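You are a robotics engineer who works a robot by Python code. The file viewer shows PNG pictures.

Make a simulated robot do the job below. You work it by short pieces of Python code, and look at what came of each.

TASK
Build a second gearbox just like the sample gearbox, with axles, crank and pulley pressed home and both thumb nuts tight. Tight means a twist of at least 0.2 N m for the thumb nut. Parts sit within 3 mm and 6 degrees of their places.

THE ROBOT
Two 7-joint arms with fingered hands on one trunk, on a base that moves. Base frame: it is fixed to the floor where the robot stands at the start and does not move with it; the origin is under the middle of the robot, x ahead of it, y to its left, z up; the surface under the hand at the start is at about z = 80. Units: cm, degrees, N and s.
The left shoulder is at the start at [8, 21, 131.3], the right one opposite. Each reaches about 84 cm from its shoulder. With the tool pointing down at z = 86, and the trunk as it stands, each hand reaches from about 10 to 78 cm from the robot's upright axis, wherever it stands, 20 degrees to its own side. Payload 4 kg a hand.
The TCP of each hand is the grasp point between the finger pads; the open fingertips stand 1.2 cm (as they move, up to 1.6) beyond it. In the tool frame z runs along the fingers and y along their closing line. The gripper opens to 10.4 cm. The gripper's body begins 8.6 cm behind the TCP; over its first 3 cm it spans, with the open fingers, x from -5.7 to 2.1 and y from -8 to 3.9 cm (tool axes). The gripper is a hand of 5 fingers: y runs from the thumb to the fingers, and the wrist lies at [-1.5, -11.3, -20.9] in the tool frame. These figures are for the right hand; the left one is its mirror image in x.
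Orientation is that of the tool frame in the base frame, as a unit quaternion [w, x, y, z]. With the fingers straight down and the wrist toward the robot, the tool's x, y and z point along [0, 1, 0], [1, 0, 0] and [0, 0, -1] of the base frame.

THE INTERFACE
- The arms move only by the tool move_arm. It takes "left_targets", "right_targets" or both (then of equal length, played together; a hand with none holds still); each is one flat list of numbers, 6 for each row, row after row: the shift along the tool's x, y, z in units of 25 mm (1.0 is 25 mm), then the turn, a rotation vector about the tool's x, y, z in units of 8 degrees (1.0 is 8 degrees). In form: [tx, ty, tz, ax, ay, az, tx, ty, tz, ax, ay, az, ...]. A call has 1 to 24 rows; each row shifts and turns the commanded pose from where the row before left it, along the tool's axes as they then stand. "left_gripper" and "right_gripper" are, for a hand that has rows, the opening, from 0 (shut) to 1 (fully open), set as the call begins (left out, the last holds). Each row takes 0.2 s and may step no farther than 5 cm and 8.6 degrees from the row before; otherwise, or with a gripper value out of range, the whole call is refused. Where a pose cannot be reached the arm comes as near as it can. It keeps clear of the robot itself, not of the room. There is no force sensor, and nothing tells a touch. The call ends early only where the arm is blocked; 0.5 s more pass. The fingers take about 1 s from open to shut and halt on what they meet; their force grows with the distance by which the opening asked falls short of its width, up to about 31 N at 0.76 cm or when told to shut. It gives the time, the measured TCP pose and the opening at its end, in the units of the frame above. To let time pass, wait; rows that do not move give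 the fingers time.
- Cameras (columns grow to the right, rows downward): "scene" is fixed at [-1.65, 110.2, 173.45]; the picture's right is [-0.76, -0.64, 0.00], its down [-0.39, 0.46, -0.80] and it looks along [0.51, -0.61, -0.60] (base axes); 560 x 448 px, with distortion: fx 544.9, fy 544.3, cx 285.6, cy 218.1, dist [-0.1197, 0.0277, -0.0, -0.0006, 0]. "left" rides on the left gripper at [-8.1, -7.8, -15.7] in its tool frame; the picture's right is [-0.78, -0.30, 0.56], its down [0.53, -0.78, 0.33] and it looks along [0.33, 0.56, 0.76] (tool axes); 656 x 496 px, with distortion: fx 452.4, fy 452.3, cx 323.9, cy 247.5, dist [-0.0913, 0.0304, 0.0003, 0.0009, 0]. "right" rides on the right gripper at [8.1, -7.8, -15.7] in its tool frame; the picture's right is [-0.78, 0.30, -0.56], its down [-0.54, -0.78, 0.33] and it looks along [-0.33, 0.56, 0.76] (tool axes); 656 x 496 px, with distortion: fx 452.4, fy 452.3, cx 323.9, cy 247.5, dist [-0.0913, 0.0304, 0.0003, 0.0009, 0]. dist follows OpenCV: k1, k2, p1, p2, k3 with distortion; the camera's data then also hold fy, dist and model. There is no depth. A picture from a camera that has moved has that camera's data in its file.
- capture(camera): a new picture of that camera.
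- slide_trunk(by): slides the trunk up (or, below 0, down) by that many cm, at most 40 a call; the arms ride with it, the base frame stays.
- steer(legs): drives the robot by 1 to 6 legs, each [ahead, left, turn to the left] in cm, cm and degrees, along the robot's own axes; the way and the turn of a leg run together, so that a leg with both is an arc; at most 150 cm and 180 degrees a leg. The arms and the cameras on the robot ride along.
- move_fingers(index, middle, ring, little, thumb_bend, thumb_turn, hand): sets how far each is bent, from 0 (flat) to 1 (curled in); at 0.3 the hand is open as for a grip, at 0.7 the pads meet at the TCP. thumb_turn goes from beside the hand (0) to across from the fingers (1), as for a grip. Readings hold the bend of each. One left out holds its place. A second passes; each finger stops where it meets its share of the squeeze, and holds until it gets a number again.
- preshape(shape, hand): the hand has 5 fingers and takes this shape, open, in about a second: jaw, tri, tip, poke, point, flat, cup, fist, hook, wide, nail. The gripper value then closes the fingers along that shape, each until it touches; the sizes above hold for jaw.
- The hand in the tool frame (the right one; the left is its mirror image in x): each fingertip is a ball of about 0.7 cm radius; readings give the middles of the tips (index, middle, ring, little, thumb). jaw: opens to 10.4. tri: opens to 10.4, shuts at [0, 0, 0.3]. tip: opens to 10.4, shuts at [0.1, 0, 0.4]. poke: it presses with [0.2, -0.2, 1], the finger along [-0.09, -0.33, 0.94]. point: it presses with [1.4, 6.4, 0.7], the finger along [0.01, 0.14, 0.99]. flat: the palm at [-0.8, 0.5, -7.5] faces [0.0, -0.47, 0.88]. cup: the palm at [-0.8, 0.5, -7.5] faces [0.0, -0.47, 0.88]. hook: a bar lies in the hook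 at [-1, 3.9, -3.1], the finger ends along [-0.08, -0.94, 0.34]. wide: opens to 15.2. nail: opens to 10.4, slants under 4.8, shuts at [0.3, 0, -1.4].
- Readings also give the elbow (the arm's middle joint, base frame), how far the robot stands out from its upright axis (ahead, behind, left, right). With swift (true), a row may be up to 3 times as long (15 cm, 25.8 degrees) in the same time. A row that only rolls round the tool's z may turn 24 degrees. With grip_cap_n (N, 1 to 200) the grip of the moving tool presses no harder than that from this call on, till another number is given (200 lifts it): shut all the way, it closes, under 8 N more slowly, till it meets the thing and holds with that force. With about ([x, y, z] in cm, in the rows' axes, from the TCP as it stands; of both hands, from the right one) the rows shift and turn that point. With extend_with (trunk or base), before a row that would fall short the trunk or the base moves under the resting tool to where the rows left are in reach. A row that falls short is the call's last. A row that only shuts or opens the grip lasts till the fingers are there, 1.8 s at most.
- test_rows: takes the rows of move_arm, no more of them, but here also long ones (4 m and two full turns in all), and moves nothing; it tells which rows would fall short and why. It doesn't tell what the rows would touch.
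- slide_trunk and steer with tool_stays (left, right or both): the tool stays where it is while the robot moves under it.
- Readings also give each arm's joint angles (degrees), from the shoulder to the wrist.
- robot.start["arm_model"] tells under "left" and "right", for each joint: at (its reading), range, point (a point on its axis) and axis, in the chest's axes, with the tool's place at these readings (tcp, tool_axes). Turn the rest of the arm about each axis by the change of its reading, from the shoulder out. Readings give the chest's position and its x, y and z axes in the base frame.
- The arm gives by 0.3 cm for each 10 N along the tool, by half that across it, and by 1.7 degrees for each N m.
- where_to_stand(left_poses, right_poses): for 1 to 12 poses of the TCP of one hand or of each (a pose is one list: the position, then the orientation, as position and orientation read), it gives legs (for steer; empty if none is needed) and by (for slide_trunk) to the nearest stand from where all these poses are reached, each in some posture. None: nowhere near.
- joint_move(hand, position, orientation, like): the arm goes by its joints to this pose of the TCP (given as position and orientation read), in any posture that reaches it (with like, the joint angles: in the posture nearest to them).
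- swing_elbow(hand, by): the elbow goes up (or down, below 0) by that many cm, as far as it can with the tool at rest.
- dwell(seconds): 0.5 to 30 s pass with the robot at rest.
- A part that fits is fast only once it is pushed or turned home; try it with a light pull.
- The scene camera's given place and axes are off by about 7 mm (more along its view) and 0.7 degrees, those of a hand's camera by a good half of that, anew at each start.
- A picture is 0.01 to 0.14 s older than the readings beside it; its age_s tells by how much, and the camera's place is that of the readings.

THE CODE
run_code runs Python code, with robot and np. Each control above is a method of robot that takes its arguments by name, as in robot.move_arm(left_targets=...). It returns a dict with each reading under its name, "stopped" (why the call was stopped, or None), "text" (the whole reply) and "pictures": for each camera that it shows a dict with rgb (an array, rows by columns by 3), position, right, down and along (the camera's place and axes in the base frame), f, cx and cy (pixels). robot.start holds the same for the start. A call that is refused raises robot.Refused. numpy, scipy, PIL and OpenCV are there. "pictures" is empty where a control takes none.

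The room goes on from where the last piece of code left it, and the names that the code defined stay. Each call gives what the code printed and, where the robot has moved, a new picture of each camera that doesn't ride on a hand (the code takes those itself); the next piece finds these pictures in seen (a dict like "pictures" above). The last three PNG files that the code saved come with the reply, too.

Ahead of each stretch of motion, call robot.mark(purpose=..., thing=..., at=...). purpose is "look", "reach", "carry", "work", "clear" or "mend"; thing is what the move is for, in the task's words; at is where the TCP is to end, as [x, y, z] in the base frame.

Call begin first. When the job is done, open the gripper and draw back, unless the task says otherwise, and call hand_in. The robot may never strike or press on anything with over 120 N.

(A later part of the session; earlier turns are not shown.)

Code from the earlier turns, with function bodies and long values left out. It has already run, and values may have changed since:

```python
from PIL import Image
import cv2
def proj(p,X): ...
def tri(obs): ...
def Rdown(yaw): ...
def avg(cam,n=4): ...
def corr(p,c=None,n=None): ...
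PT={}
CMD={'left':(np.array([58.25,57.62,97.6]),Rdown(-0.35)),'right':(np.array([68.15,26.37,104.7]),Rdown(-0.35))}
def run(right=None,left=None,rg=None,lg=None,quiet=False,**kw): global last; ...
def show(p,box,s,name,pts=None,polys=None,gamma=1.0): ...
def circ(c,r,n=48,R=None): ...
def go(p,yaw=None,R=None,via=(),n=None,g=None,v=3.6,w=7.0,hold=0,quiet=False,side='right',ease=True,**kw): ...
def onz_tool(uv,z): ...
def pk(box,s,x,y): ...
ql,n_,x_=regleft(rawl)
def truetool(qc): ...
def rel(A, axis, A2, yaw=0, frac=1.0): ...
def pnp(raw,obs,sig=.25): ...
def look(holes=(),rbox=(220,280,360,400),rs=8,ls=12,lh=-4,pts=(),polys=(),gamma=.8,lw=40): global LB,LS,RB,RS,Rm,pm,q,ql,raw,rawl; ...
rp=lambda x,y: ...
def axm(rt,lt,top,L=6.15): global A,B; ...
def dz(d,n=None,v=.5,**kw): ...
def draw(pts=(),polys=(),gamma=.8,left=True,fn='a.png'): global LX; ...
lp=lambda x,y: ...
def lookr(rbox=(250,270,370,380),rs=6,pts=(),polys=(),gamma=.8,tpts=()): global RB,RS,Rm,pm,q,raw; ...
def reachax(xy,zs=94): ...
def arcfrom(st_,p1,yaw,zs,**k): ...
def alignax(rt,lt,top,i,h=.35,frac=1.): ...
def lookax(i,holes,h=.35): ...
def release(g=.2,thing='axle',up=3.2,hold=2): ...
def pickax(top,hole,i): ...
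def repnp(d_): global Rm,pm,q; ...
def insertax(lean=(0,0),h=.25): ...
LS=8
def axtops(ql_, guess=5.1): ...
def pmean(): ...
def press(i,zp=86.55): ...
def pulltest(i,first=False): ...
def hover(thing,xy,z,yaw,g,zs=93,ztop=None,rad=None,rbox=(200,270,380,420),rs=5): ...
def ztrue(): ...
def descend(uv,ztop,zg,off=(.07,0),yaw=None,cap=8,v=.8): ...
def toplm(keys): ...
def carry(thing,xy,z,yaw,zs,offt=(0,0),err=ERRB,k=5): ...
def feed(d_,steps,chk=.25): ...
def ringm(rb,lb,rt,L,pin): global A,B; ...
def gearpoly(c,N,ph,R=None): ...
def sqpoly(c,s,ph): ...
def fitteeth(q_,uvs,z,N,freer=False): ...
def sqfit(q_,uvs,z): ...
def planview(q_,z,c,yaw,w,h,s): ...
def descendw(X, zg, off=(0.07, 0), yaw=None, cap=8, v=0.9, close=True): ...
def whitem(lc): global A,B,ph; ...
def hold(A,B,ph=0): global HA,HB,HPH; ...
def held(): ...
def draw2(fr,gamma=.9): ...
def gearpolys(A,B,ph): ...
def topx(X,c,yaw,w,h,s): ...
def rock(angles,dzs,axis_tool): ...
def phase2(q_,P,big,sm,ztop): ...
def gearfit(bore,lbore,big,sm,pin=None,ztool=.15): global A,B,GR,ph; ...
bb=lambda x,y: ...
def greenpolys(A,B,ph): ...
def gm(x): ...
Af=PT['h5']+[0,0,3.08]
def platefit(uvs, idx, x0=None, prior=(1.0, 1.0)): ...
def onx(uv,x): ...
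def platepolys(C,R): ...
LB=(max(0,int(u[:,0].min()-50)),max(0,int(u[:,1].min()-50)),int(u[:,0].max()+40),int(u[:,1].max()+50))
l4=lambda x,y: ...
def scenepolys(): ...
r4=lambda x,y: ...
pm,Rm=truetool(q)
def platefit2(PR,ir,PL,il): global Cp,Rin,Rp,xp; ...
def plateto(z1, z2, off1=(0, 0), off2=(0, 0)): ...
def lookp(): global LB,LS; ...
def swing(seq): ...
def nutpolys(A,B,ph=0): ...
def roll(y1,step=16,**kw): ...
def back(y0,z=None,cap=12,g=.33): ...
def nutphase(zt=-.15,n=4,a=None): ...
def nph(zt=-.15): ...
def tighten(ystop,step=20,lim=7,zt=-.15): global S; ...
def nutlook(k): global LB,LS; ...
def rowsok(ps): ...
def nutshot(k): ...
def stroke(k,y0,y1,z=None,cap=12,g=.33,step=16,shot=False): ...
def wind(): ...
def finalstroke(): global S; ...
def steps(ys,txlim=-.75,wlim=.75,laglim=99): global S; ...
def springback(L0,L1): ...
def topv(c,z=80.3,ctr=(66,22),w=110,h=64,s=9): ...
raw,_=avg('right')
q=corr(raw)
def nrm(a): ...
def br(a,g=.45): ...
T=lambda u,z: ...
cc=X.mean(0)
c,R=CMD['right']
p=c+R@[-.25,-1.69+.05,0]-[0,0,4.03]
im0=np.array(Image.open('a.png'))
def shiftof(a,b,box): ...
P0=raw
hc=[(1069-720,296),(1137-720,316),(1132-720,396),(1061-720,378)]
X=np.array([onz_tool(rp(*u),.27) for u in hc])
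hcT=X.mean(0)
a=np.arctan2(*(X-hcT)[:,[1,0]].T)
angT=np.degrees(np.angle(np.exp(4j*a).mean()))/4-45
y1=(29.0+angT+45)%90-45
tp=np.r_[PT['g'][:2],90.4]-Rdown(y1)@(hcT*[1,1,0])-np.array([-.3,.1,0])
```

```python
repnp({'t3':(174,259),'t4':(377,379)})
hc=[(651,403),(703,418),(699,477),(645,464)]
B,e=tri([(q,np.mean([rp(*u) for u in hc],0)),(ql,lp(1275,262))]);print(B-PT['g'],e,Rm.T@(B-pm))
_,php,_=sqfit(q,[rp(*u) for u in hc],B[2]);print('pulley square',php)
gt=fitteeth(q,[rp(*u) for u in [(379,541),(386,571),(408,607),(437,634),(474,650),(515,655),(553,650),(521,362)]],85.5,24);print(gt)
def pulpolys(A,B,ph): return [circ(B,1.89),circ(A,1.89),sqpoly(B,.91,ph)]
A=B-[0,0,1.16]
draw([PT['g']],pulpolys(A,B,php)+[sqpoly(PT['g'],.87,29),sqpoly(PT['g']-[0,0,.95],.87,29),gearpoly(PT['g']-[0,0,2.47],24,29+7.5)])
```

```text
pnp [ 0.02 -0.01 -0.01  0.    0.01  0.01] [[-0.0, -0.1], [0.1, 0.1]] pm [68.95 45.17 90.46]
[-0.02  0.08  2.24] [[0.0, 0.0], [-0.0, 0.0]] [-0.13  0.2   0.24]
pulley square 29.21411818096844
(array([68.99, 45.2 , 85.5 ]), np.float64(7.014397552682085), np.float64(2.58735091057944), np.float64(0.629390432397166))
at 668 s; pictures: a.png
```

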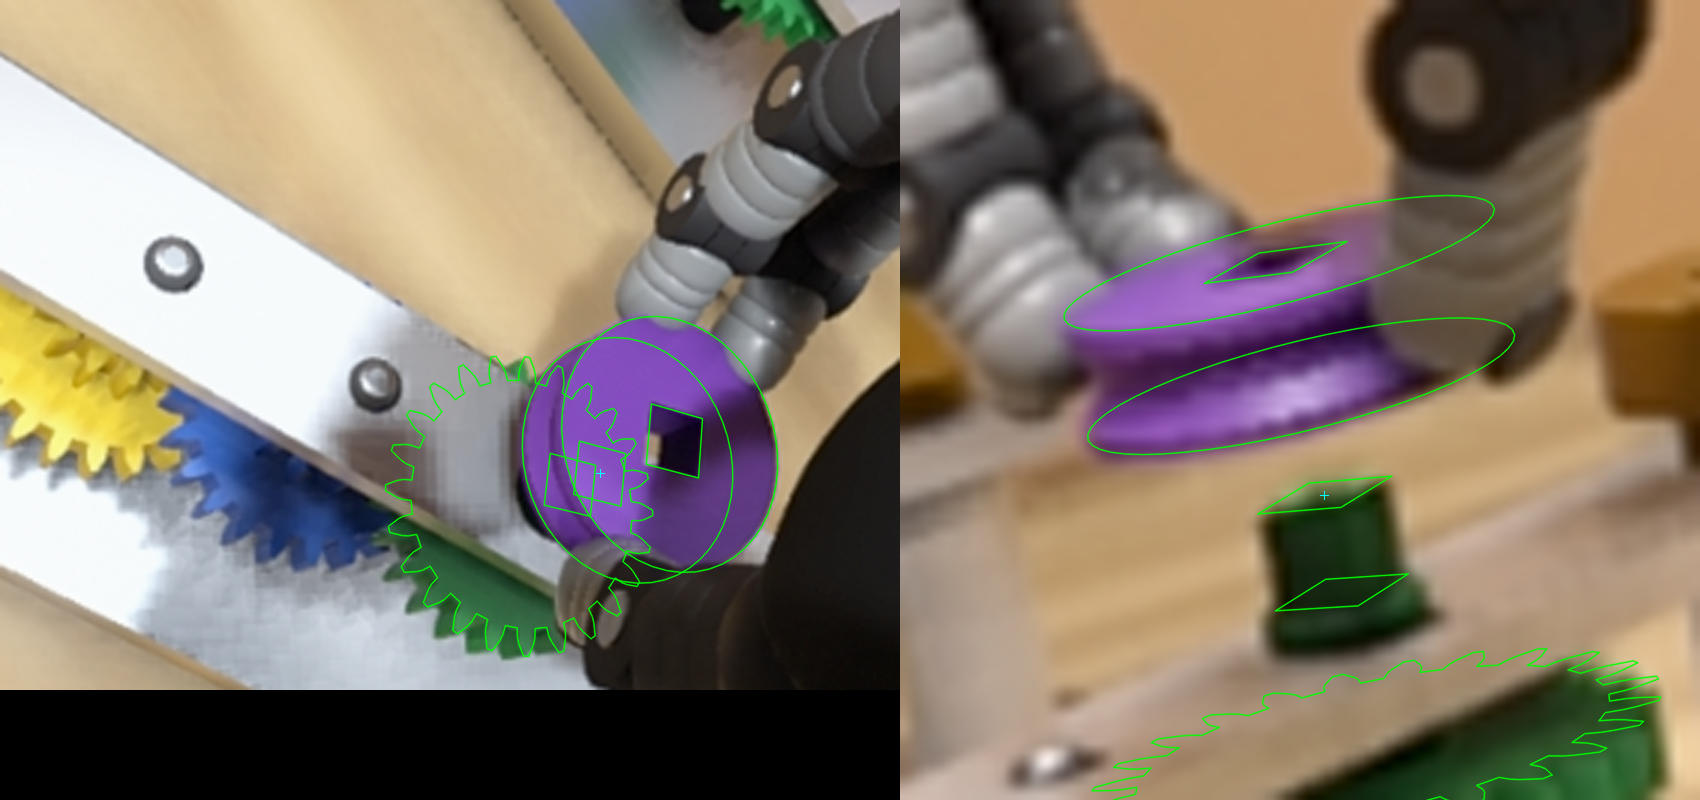

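```python
hold(A,B,php);p,R=rel(A,[0,0,1],PT['g']+[0,0,.25],yaw=-.2)
go(p,R=R,n=2)
look(rbox=(100,170,400,400),rs=3,ls=10,lh=-1.5,lw=40)
draw([PT[k] for k in ('t3','t4','g')],pulpolys(*held()));print(held()[0]-PT['g'])
```

```text
r t=668.3 cmd [69.25 44.91 89.57] yaw 13.0 err [-0.13  0.3  -0.02] rot [-0.4 -0.3  0.2] gap 3.13 tips [[0.99, 2.18, 0.44], [-0.9, 2.19, 0.27], [-0.02, -2.34, 0.26]] 
pm [69.03 45.15 89.53] left reg 9
[0.06 0.06 0.16]
at 668 s; pictures: scene, a.png
```

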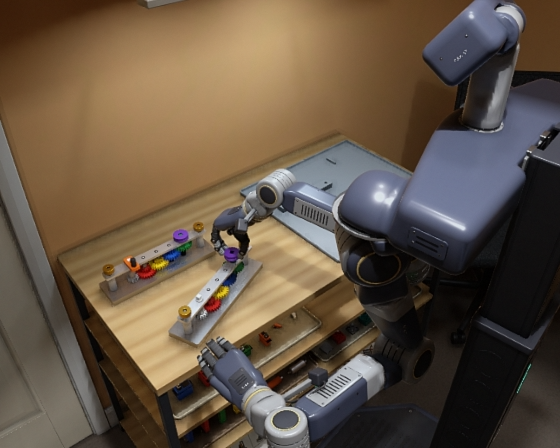

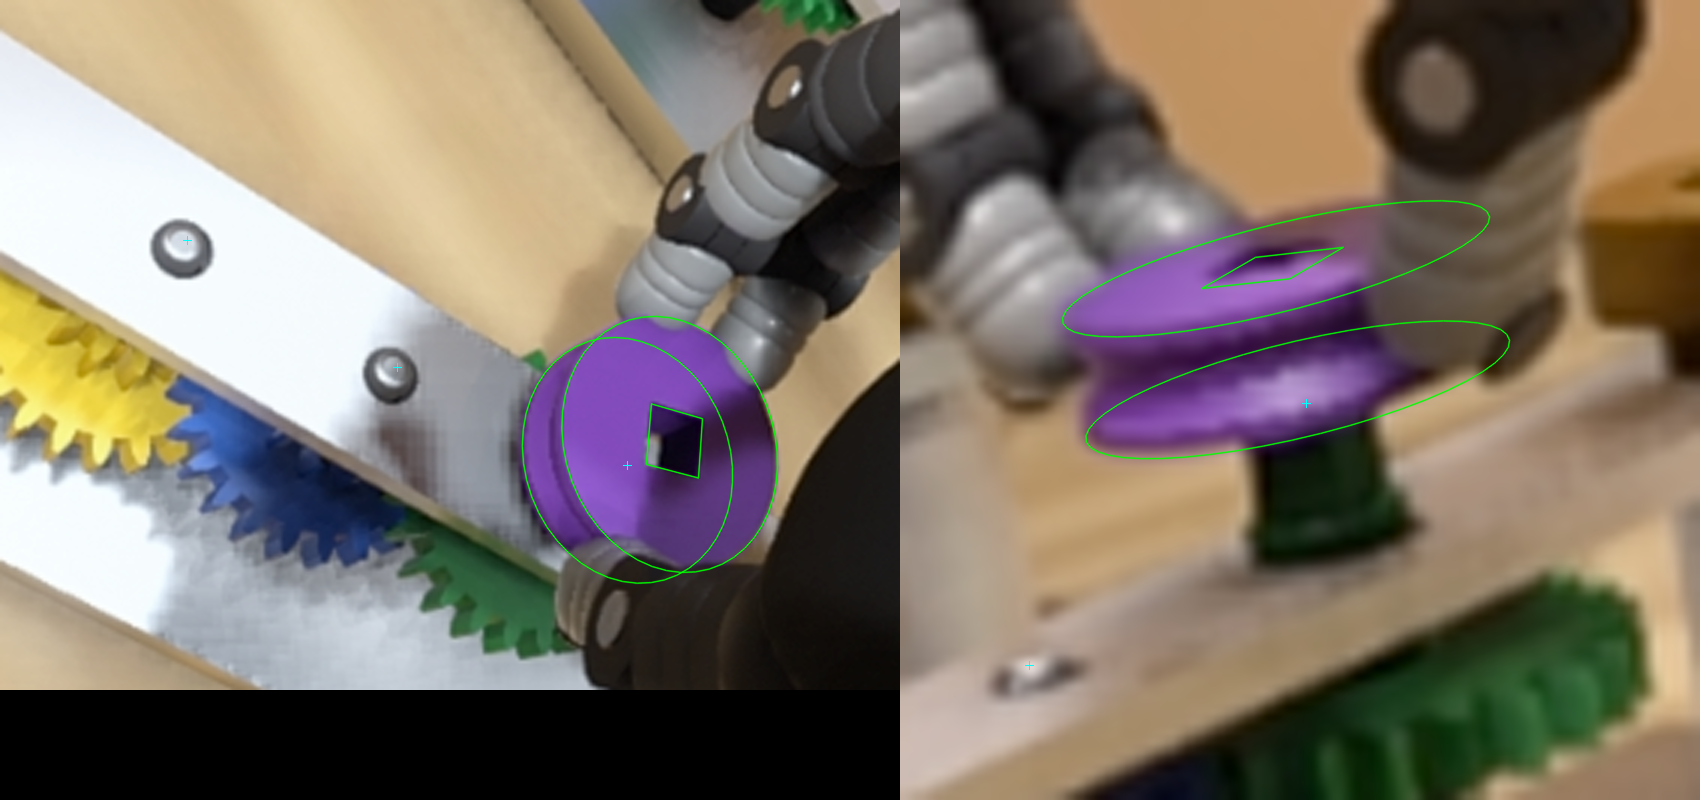

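```python
repnp({'t3':(182,243),'t4':(392,369)})
B,e=tri([(q,np.mean([rp(*u) for u in hc],0)),(ql,lp(1268-3,258-5))]);print(B-PT['g'],e,held()[1]-PT['g'])
d_=PT['g']-(B+held()[1])/2;e0=pmean()[2]-CMD['right'][0][2];print(d_,e0)
ok=feed([d_[0],d_[1],0],[.15,.3,.45,.6],chk=e0+.15)
look(rbox=(230,230,410,400),rs=4,ls=10,lh=-1.,lw=40)
Af=PT['g']*[1,1,0]+[0,0,87.05];draw2(lambda c:pulpolys(Af,Af+[0,0,1.16],29) if c is ql else [])
```

```text
pnp [ 0.06 -0.03 -0.    0.02  0.03  0.01] [[-0.0, -0.1], [0.1, 0.1]] pm [69.09 45.13 89.59]
[0.06 0.1  1.47] [[-0.1, -0.2], [0.1, -0.0]] [0.12 0.05 1.38]
[-0.09 -0.07 -1.42] -0.023459354841591562
r t=669.8 cmd [69.16 44.84 88.97] yaw 13.0 err [-0.22  0.37 -0.03] rot [-0.3 -0.4  0.2] gap 3.13 tips [[0.99, 2.18, 0.44], [-0.9, 2.19, 0.27], [-0.02, -2.34, 0.26]] 
ez -0.11
pm [69.03 45.21 88.76] left reg 9
Traceback (most recent call last):
  File "code227", line 6, in <module>
    Af=PT['g']*[1,1,0]+[0,0,87.05];draw2(lambda c:pulpolys(Af,Af+[0,0,1.16],29) if c is ql else [])
                                   ~~~~~^^^^^^^^^^^^^^^^^^^^^^^^^^^^^^^^^^^^^^^^^^^^^^^^^^^^^^^^^^^
  File "code83", line 5, in draw2
    ims=[show(c,b,s,None,None,fr(c),gamma=gamma) for c,b,s in ((q,RB,RS),(ql,LB,LS))];H=max(i.shape[0] for i in ims)
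         ~~~~^^^^^^^^^^^^^^^^^^^^^^^^^^^^^^^^^^^
  File "code15", line 10, in show
    for pl in polys or []: cv2.polylines(a,[np.round(T(pl)*16).astype(np.int32)],False,(0,255,0),1,cv2.LINE_AA,4)
                                                     ~^^^^
  File "code15", line 6, in <lambda>
    T=lambda uv:(np.array(uv)+.5-box[:2])*s-.5
                 ~~~~~~~~~~~~~~~^~~~~~~~
ValueError: operands could not be broadcast together with shapes (49,3) (2,)
at 670 s; pictures: scene, a.png
```

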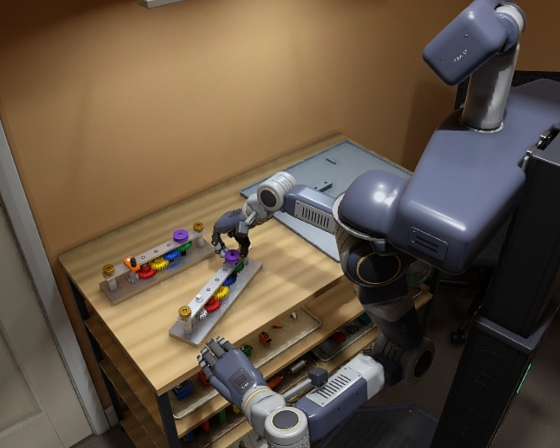

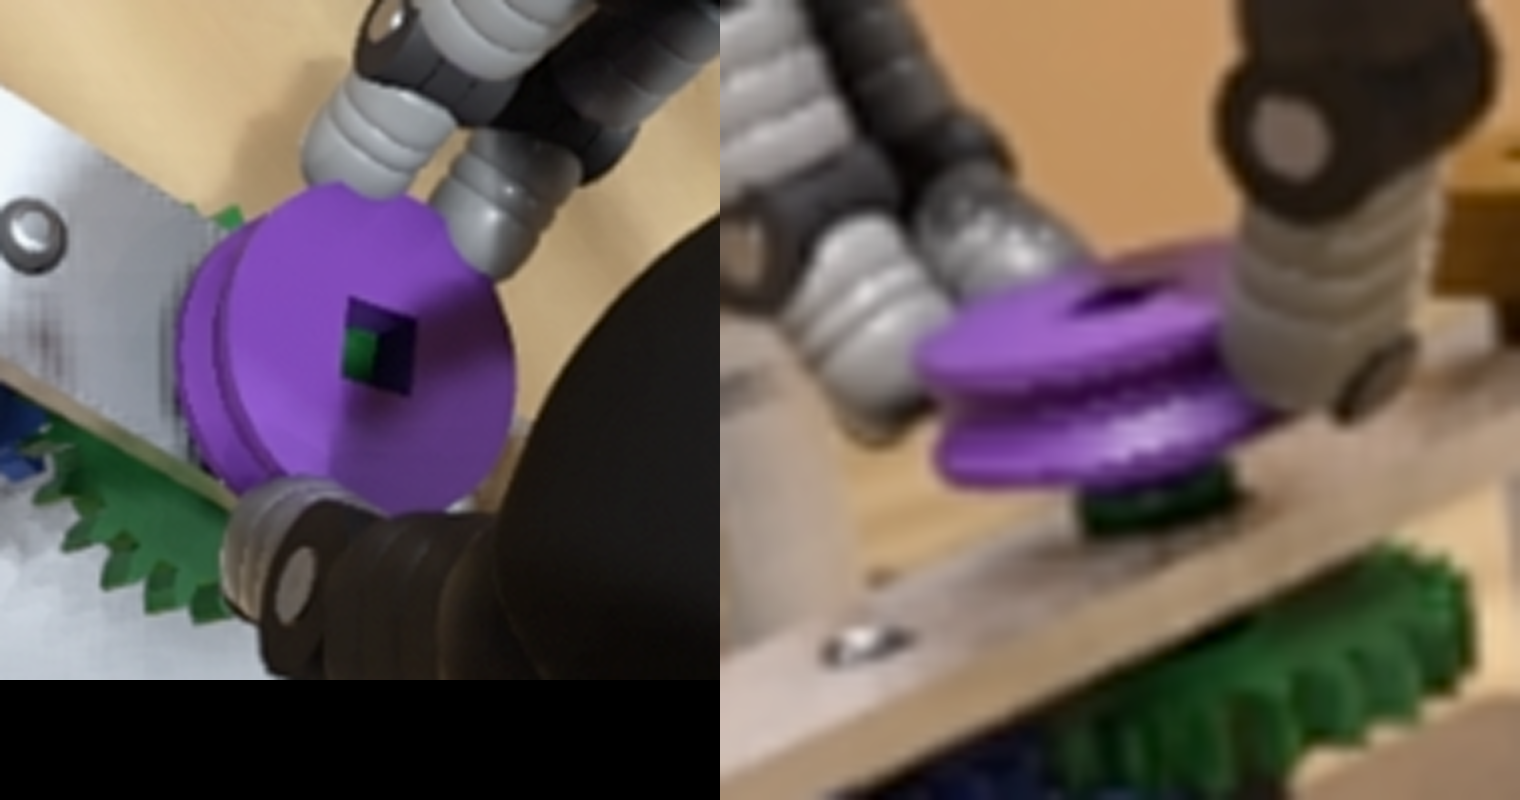

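```python
robot.mark(purpose='work',thing='pulley',at=(CMD['right'][0]-[0,0,.75]).tolist())
ok=feed([0,0,0],[.2,.4,.6,.75])
def pullook():
    global LB,LS
    look(rbox=(230,230,410,400),rs=4,ls=10,lh=-1.,lw=40)
    u=proj(ql,PT['g']-[0,0,.3])[0].round().astype(int);LB=(int(u[0]-36),int(u[1]-28),int(u[0]+36),int(u[1]+28));LS=12
    draw2(lambda c:[proj(c,x) for x in pulpolys(Af,Af+[0,0,1.16],29)] if c is ql else [])
pullook()
```

```text
r t=671.1 cmd [69.16 44.84 88.22] yaw 13.0 err [-0.23  0.42  0.02] rot [-0.3 -0.5  0.2] gap 3.13 tips [[0.99, 2.18, 0.44], [-0.9, 2.19, 0.27], [-0.02, -2.34, 0.26]] 
ez 0.1
pm [69.   45.11 88.39] left reg 9
at 671 s; pictures: scene, a.png
```

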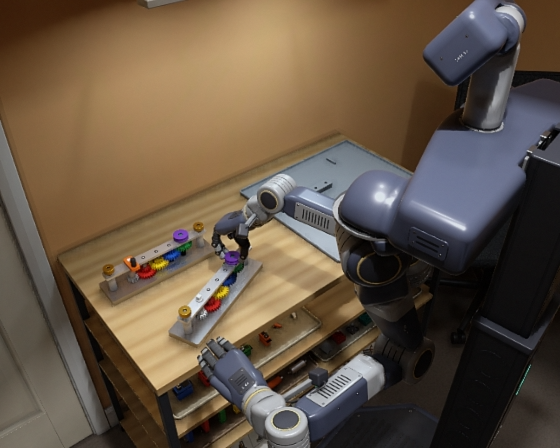

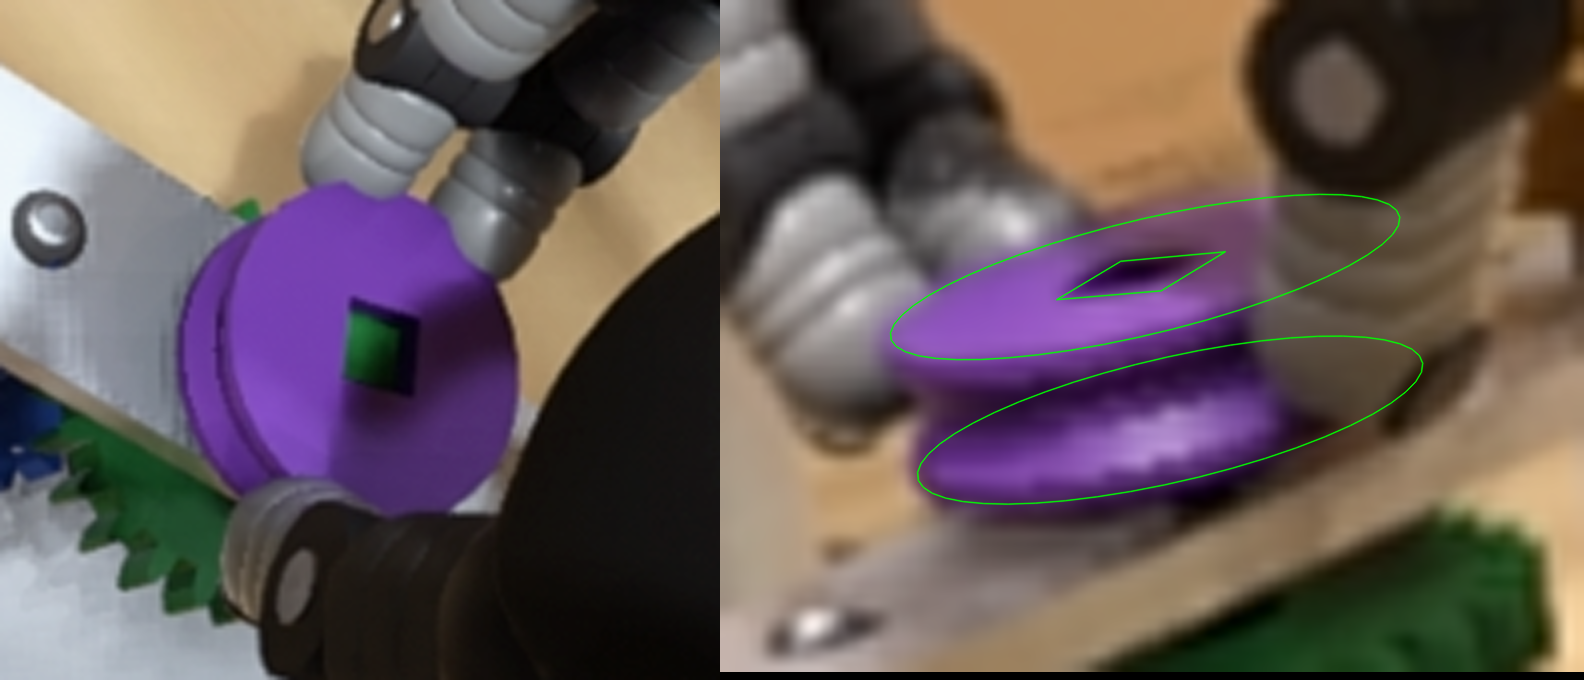

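```python
im0=show(raw,(305,290,345,340),14,None,gamma=.6)
c,R=CMD['right'];run(right=[(c,R)]+[(c-[0,0,z],R) for z in (.15,.3,.45,.55)],rg=0,grip_cap_n=20)
pullook();im1=show(raw,(305,290,345,340),14,None,gamma=.6);Image.fromarray(np.hstack([im0,im1])).save('b.png')
```

```text
r t=672.1 cmd [69.16 44.84 87.67] yaw 13.0 err [-0.06  0.51  0.63] rot [-0.1 -0.7  0.5] gap 2.96 tips [[0.95, 2.13, 0.46], [-0.79, 2.19, 0.28], [-0.02, -2.34, 0.26]] 
pm [68.93 45.14 88.3 ] left reg 9
at 672 s; pictures: scene, a.png, b.png
```

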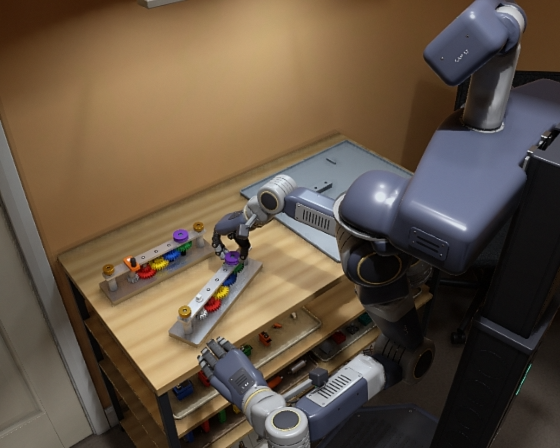

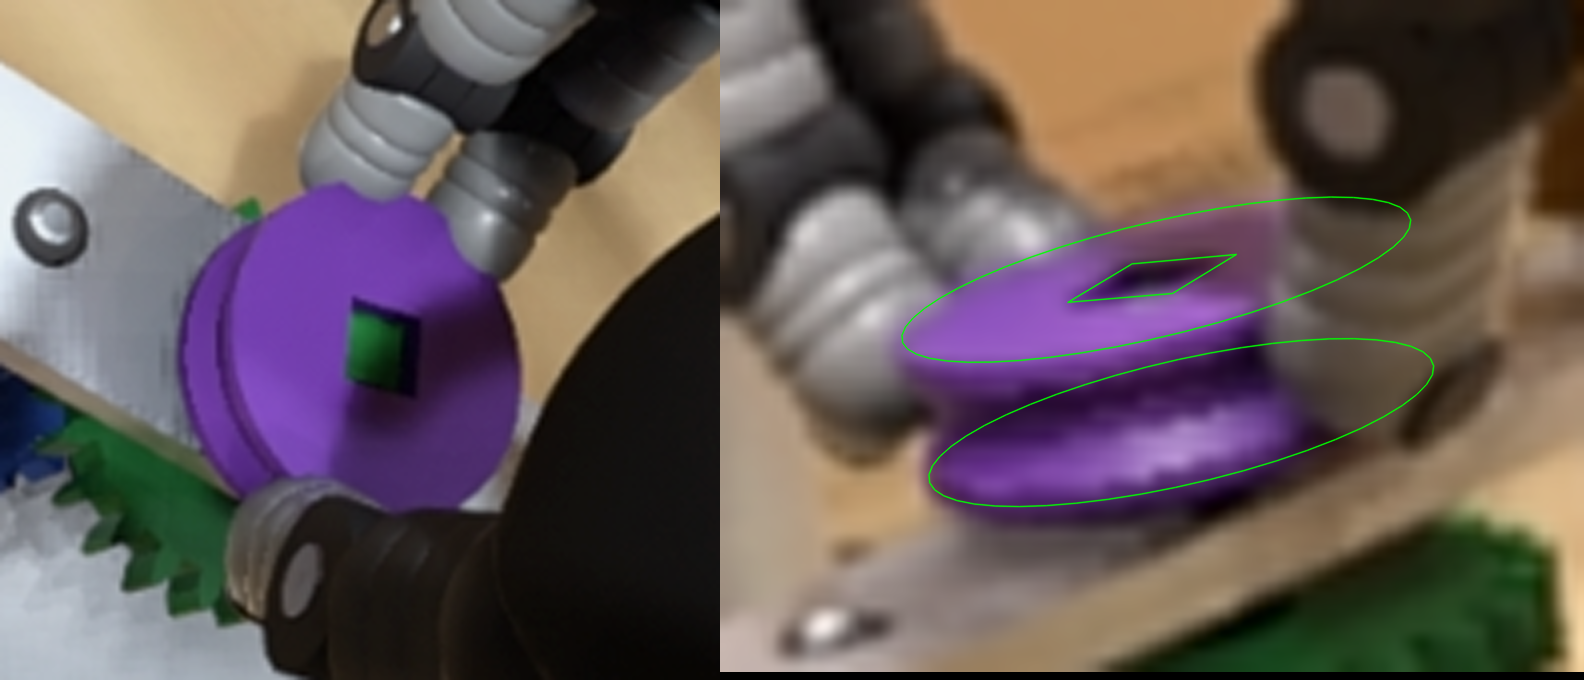

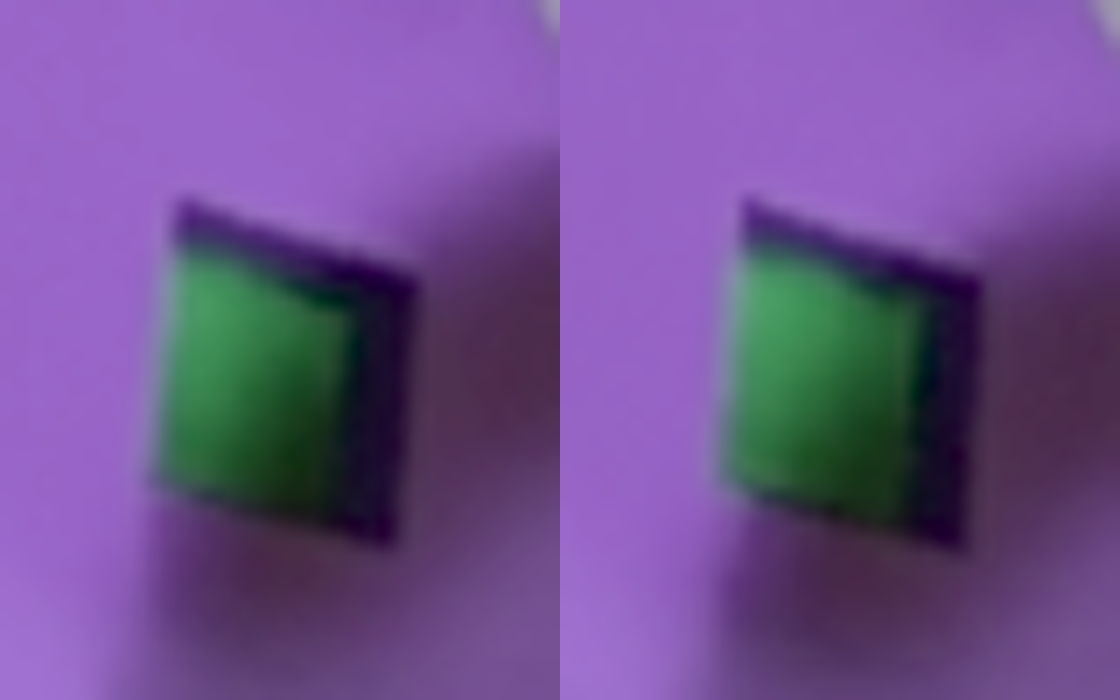

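```python
c,R=CMD['right'];run(right=[(c-[0,0,z],R) for z in (.15,.3,.45,.45)])
pullook();im2=show(raw,(305,290,345,340),14,None,gamma=.6);Image.fromarray(np.hstack([im1,im2])).save('b.png')
```

```text
r t=673.0 cmd [69.16 44.84 87.22] yaw 13.0 err [-0.23  0.52  0.84] rot [-0.1 -1.   0.2] gap 2.98 tips [[0.95, 2.13, 0.46], [-0.79, 2.19, 0.28], [-0.06, -2.28, 0.29]] 
pm [69.02 45.25 88.07] left reg 9
at 673 s; pictures: scene, a.png, b.png
```

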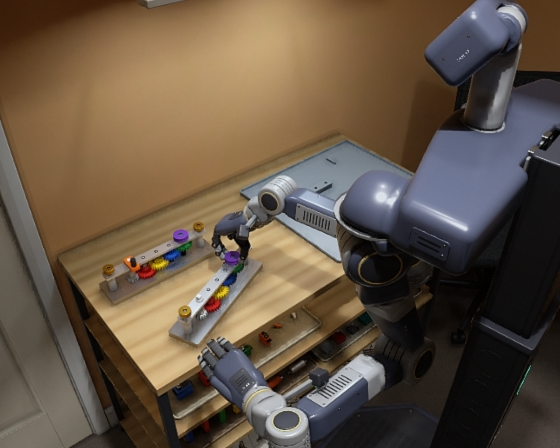

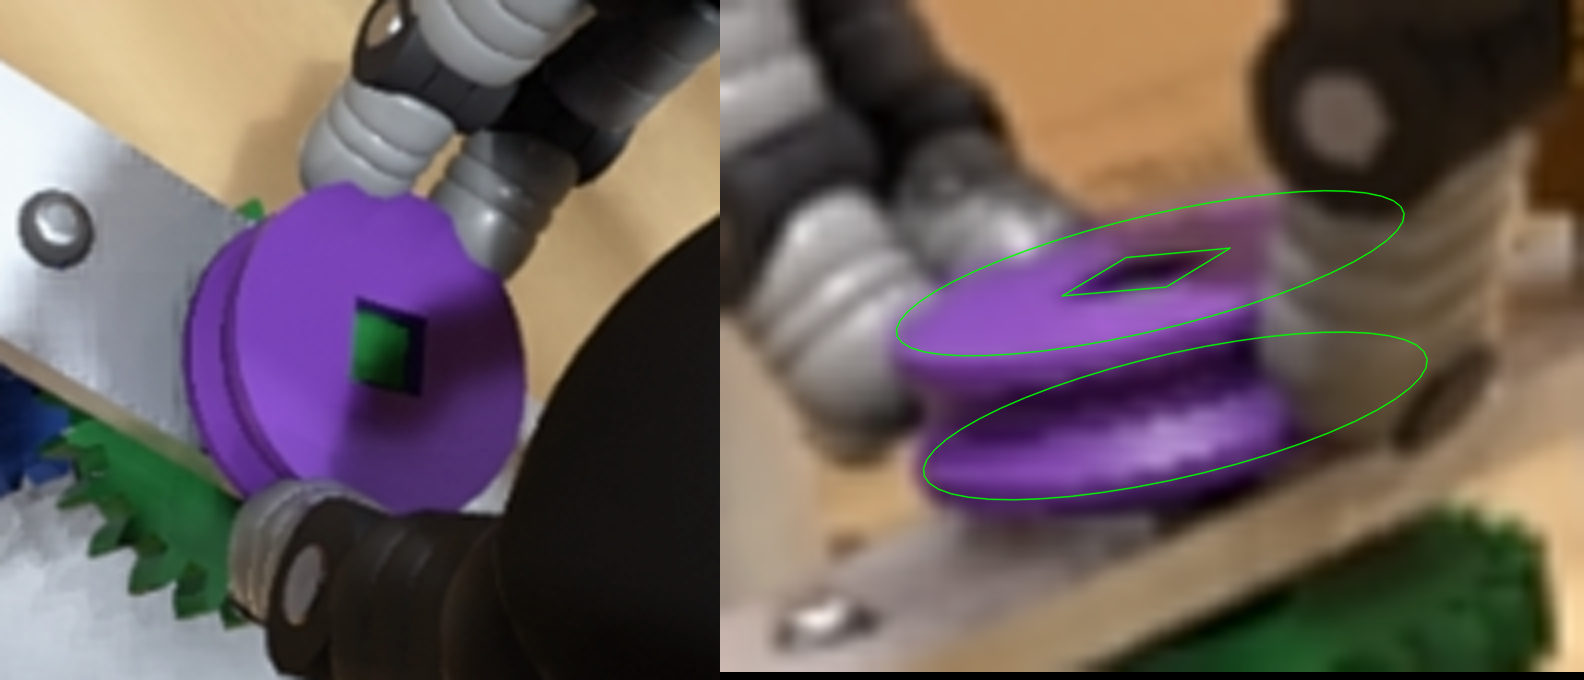

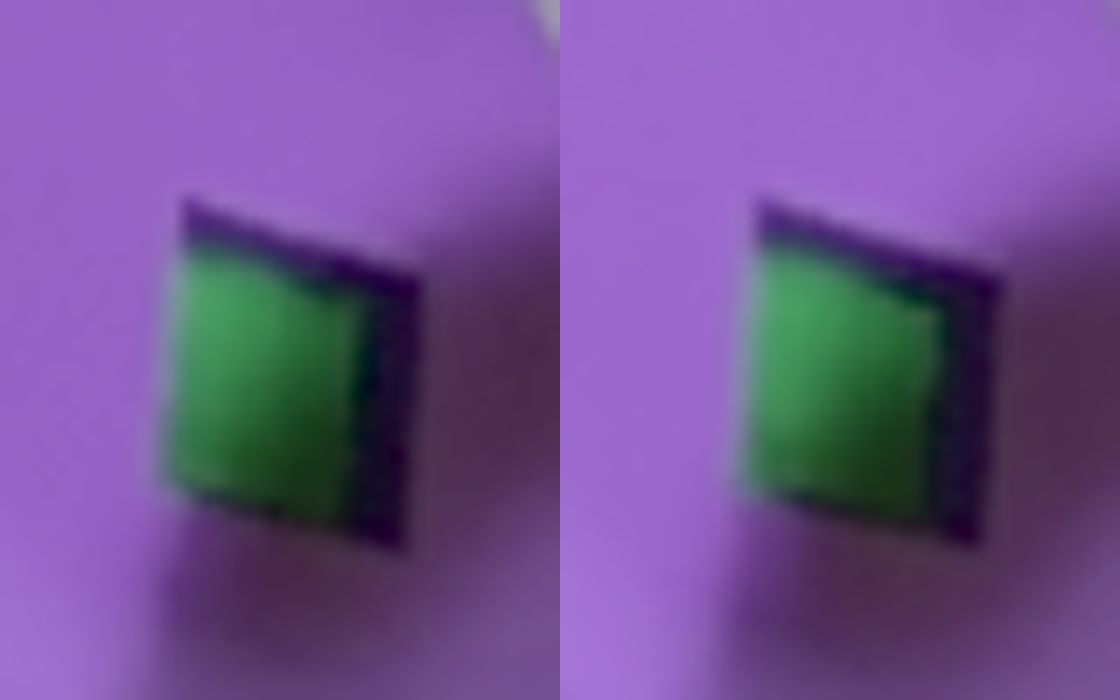

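```python
c,R=CMD['right'];robot.mark(purpose='work',thing='pulley',at=[c[0],c[1],88.95])
run(right=[(np.r_[c[:2],z],R) for z in (87.7,88.1,88.4,88.7,88.95)],rg=0,grip_cap_n=8)
pullook();im3=show(raw,(305,290,345,340),14,None,gamma=.6);Image.fromarray(np.hstack([im2,im3])).save('b.png')
show(ql,(490,90,590,190),8,'c.png',None,[proj(ql,gearpoly(PT['h5']*[1,1,0]+[0,0,85.5],24,29+7.5)),proj(ql,circ(PT['h5']*[1,1,0]+[0,0,84.7],2.6))],gamma=.7);
```

```text
r t=674.6 cmd [69.16 44.84 88.95] yaw 13.0 err [-0.19  0.39  0.01] rot [-0.2 -0.3  0.2] gap 3.1 tips [[0.85, 2.19, 0.53], [-0.92, 2.16, 0.32], [0.04, -2.36, 0.35]] 
pm [68.98 45.05 88.79] left reg 9
at 675 s; pictures: scene, a.png, b.png, c.png
```

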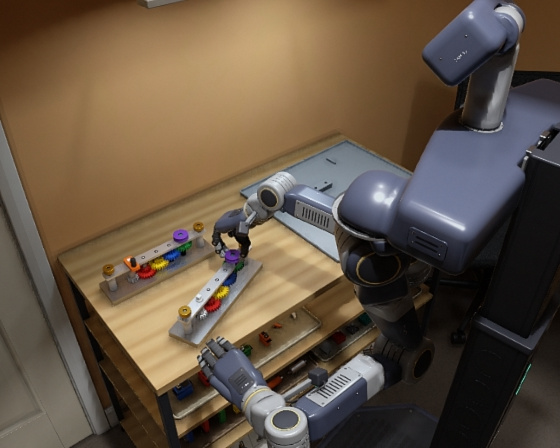

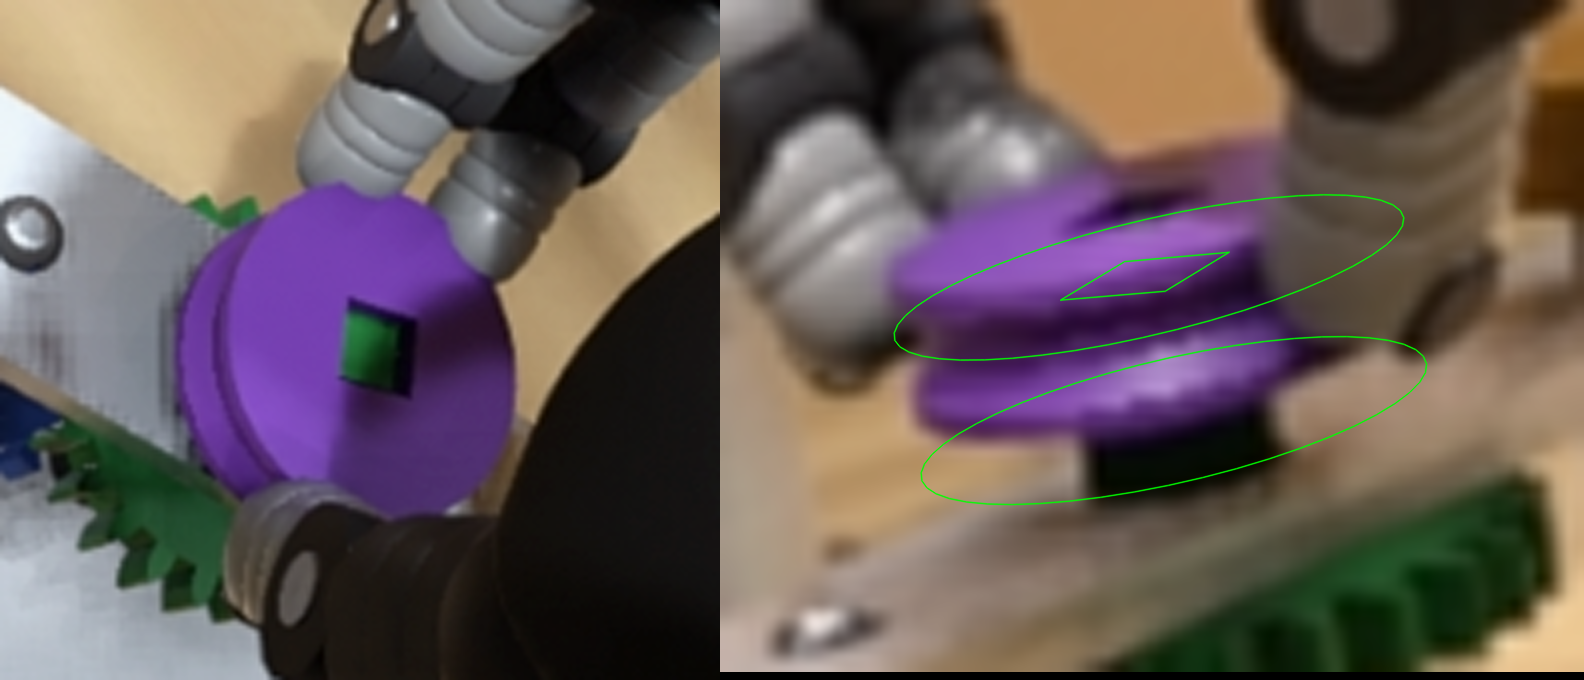

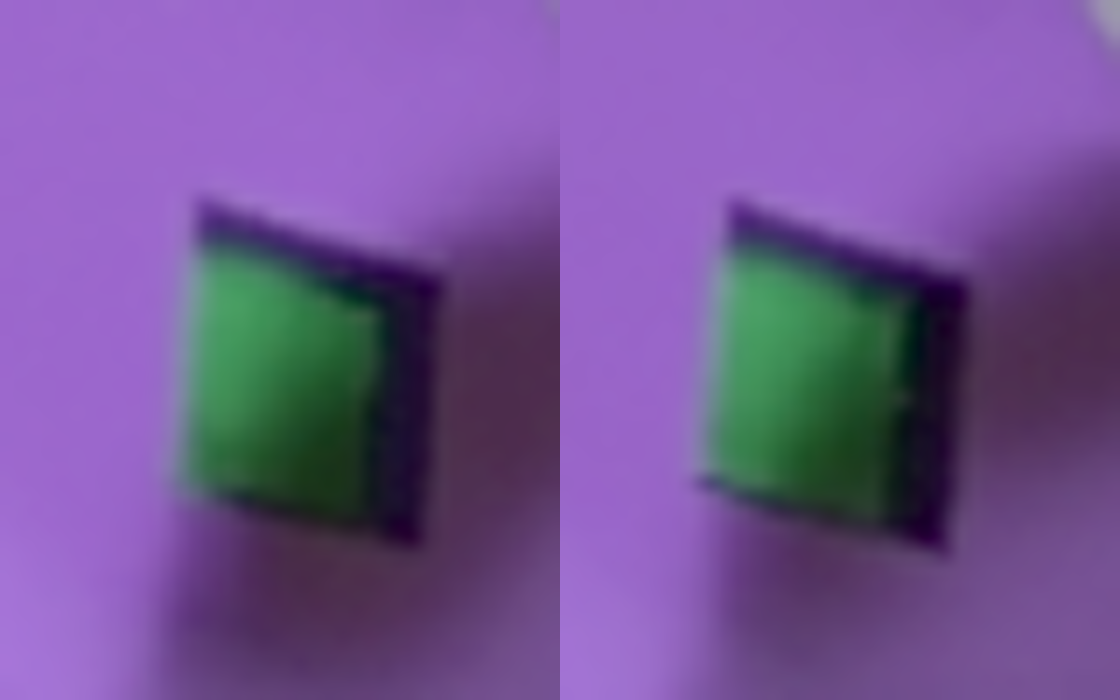

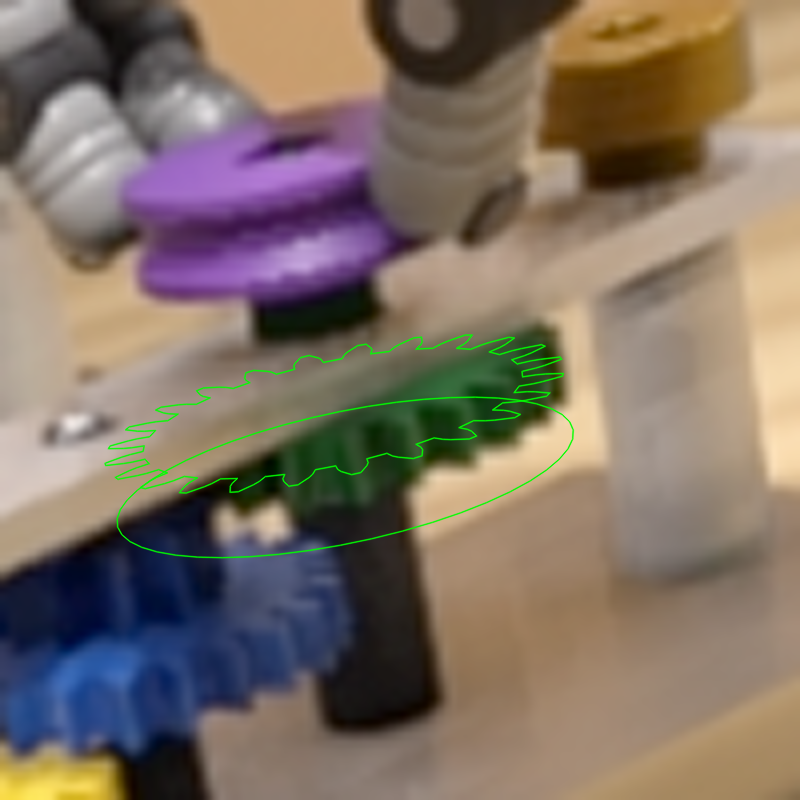

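```python
c,R=CMD['right'];run(right=[(c+[0,0,z],R) for z in (.15,.3)])
pullook();im4=show(raw,(305,290,345,340),14,None,gamma=.6);Image.fromarray(np.hstack([im3,im4])).save('b.png')
```

```text
r t=675.1 cmd [69.16 44.84 89.25] yaw 13.0 err [-0.09  0.31 -0.29] rot [-0.3 -0.2  0.3] gap 3.08 tips [[0.85, 2.19, 0.53], [-0.92, 2.16, 0.32], [-0.13, -2.38, 0.33]] 
pm [68.97 45.09 89.1 ] left reg 9
at 675 s; pictures: scene, a.png, b.png
```

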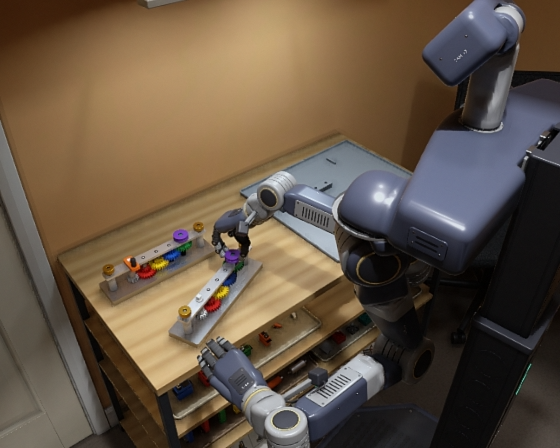

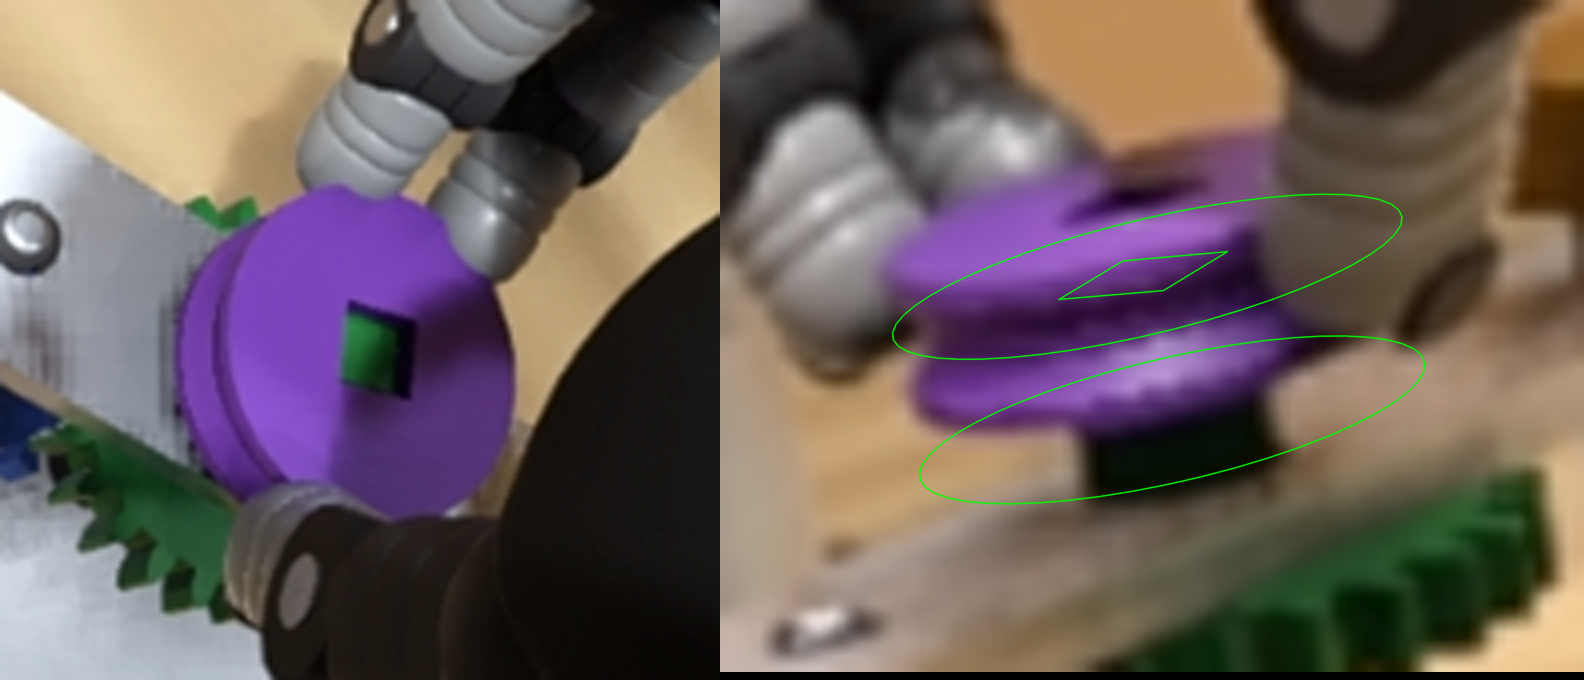

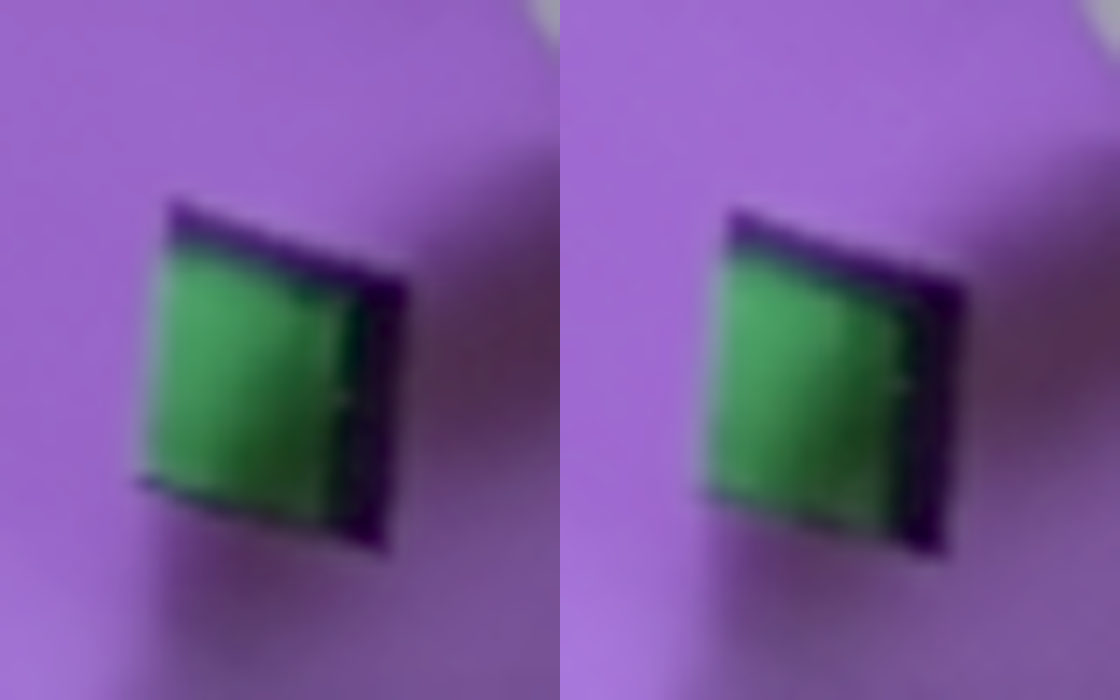

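```python
c,R=CMD['right'];run(right=[(np.r_[c[:2],z],R) for z in (88.9,88.5,88.2,88.2)],quiet=True)
release(g=.48,thing='pulley',up=3.2)
pullook();Image.open('a.png').save('b.png')
tp=np.array([72.,44.,99.]);robot.mark(purpose='mend',thing='crank',at=tp.tolist())
go(tp,15)
raw,_=avg('right');q=corr(raw);QT3=q
Image.fromarray(cv2.resize(q['rgb'],None,fx=2,fy=2,interpolation=cv2.INTER_CUBIC)).save('a.png')
```

```text
r t=678.5 cmd [69.16 44.84 91.4 ] yaw 13.0 err [-0.25  0.47  0.12] rot [-0.3 -0.4  0.3] gap 4.96 tips [[0.76, 3.2, 0.4], [-0.87, 3.18, 0.36], [0.06, -3.28, 0.31]] 
pm [68.95 45.16 91.54] left reg 9
r t=679.7 cmd [72. 44. 99.] yaw 15.0 err [-0.22  0.37  0.02] rot [-0.6 -0.2  0.1] gap 4.96 tips [[0.76, 3.2, 0.4], [-0.87, 3.18, 0.36], [0.06, -3.28, 0.31]]
at 680 s; pictures: scene, b.png, a.png
```

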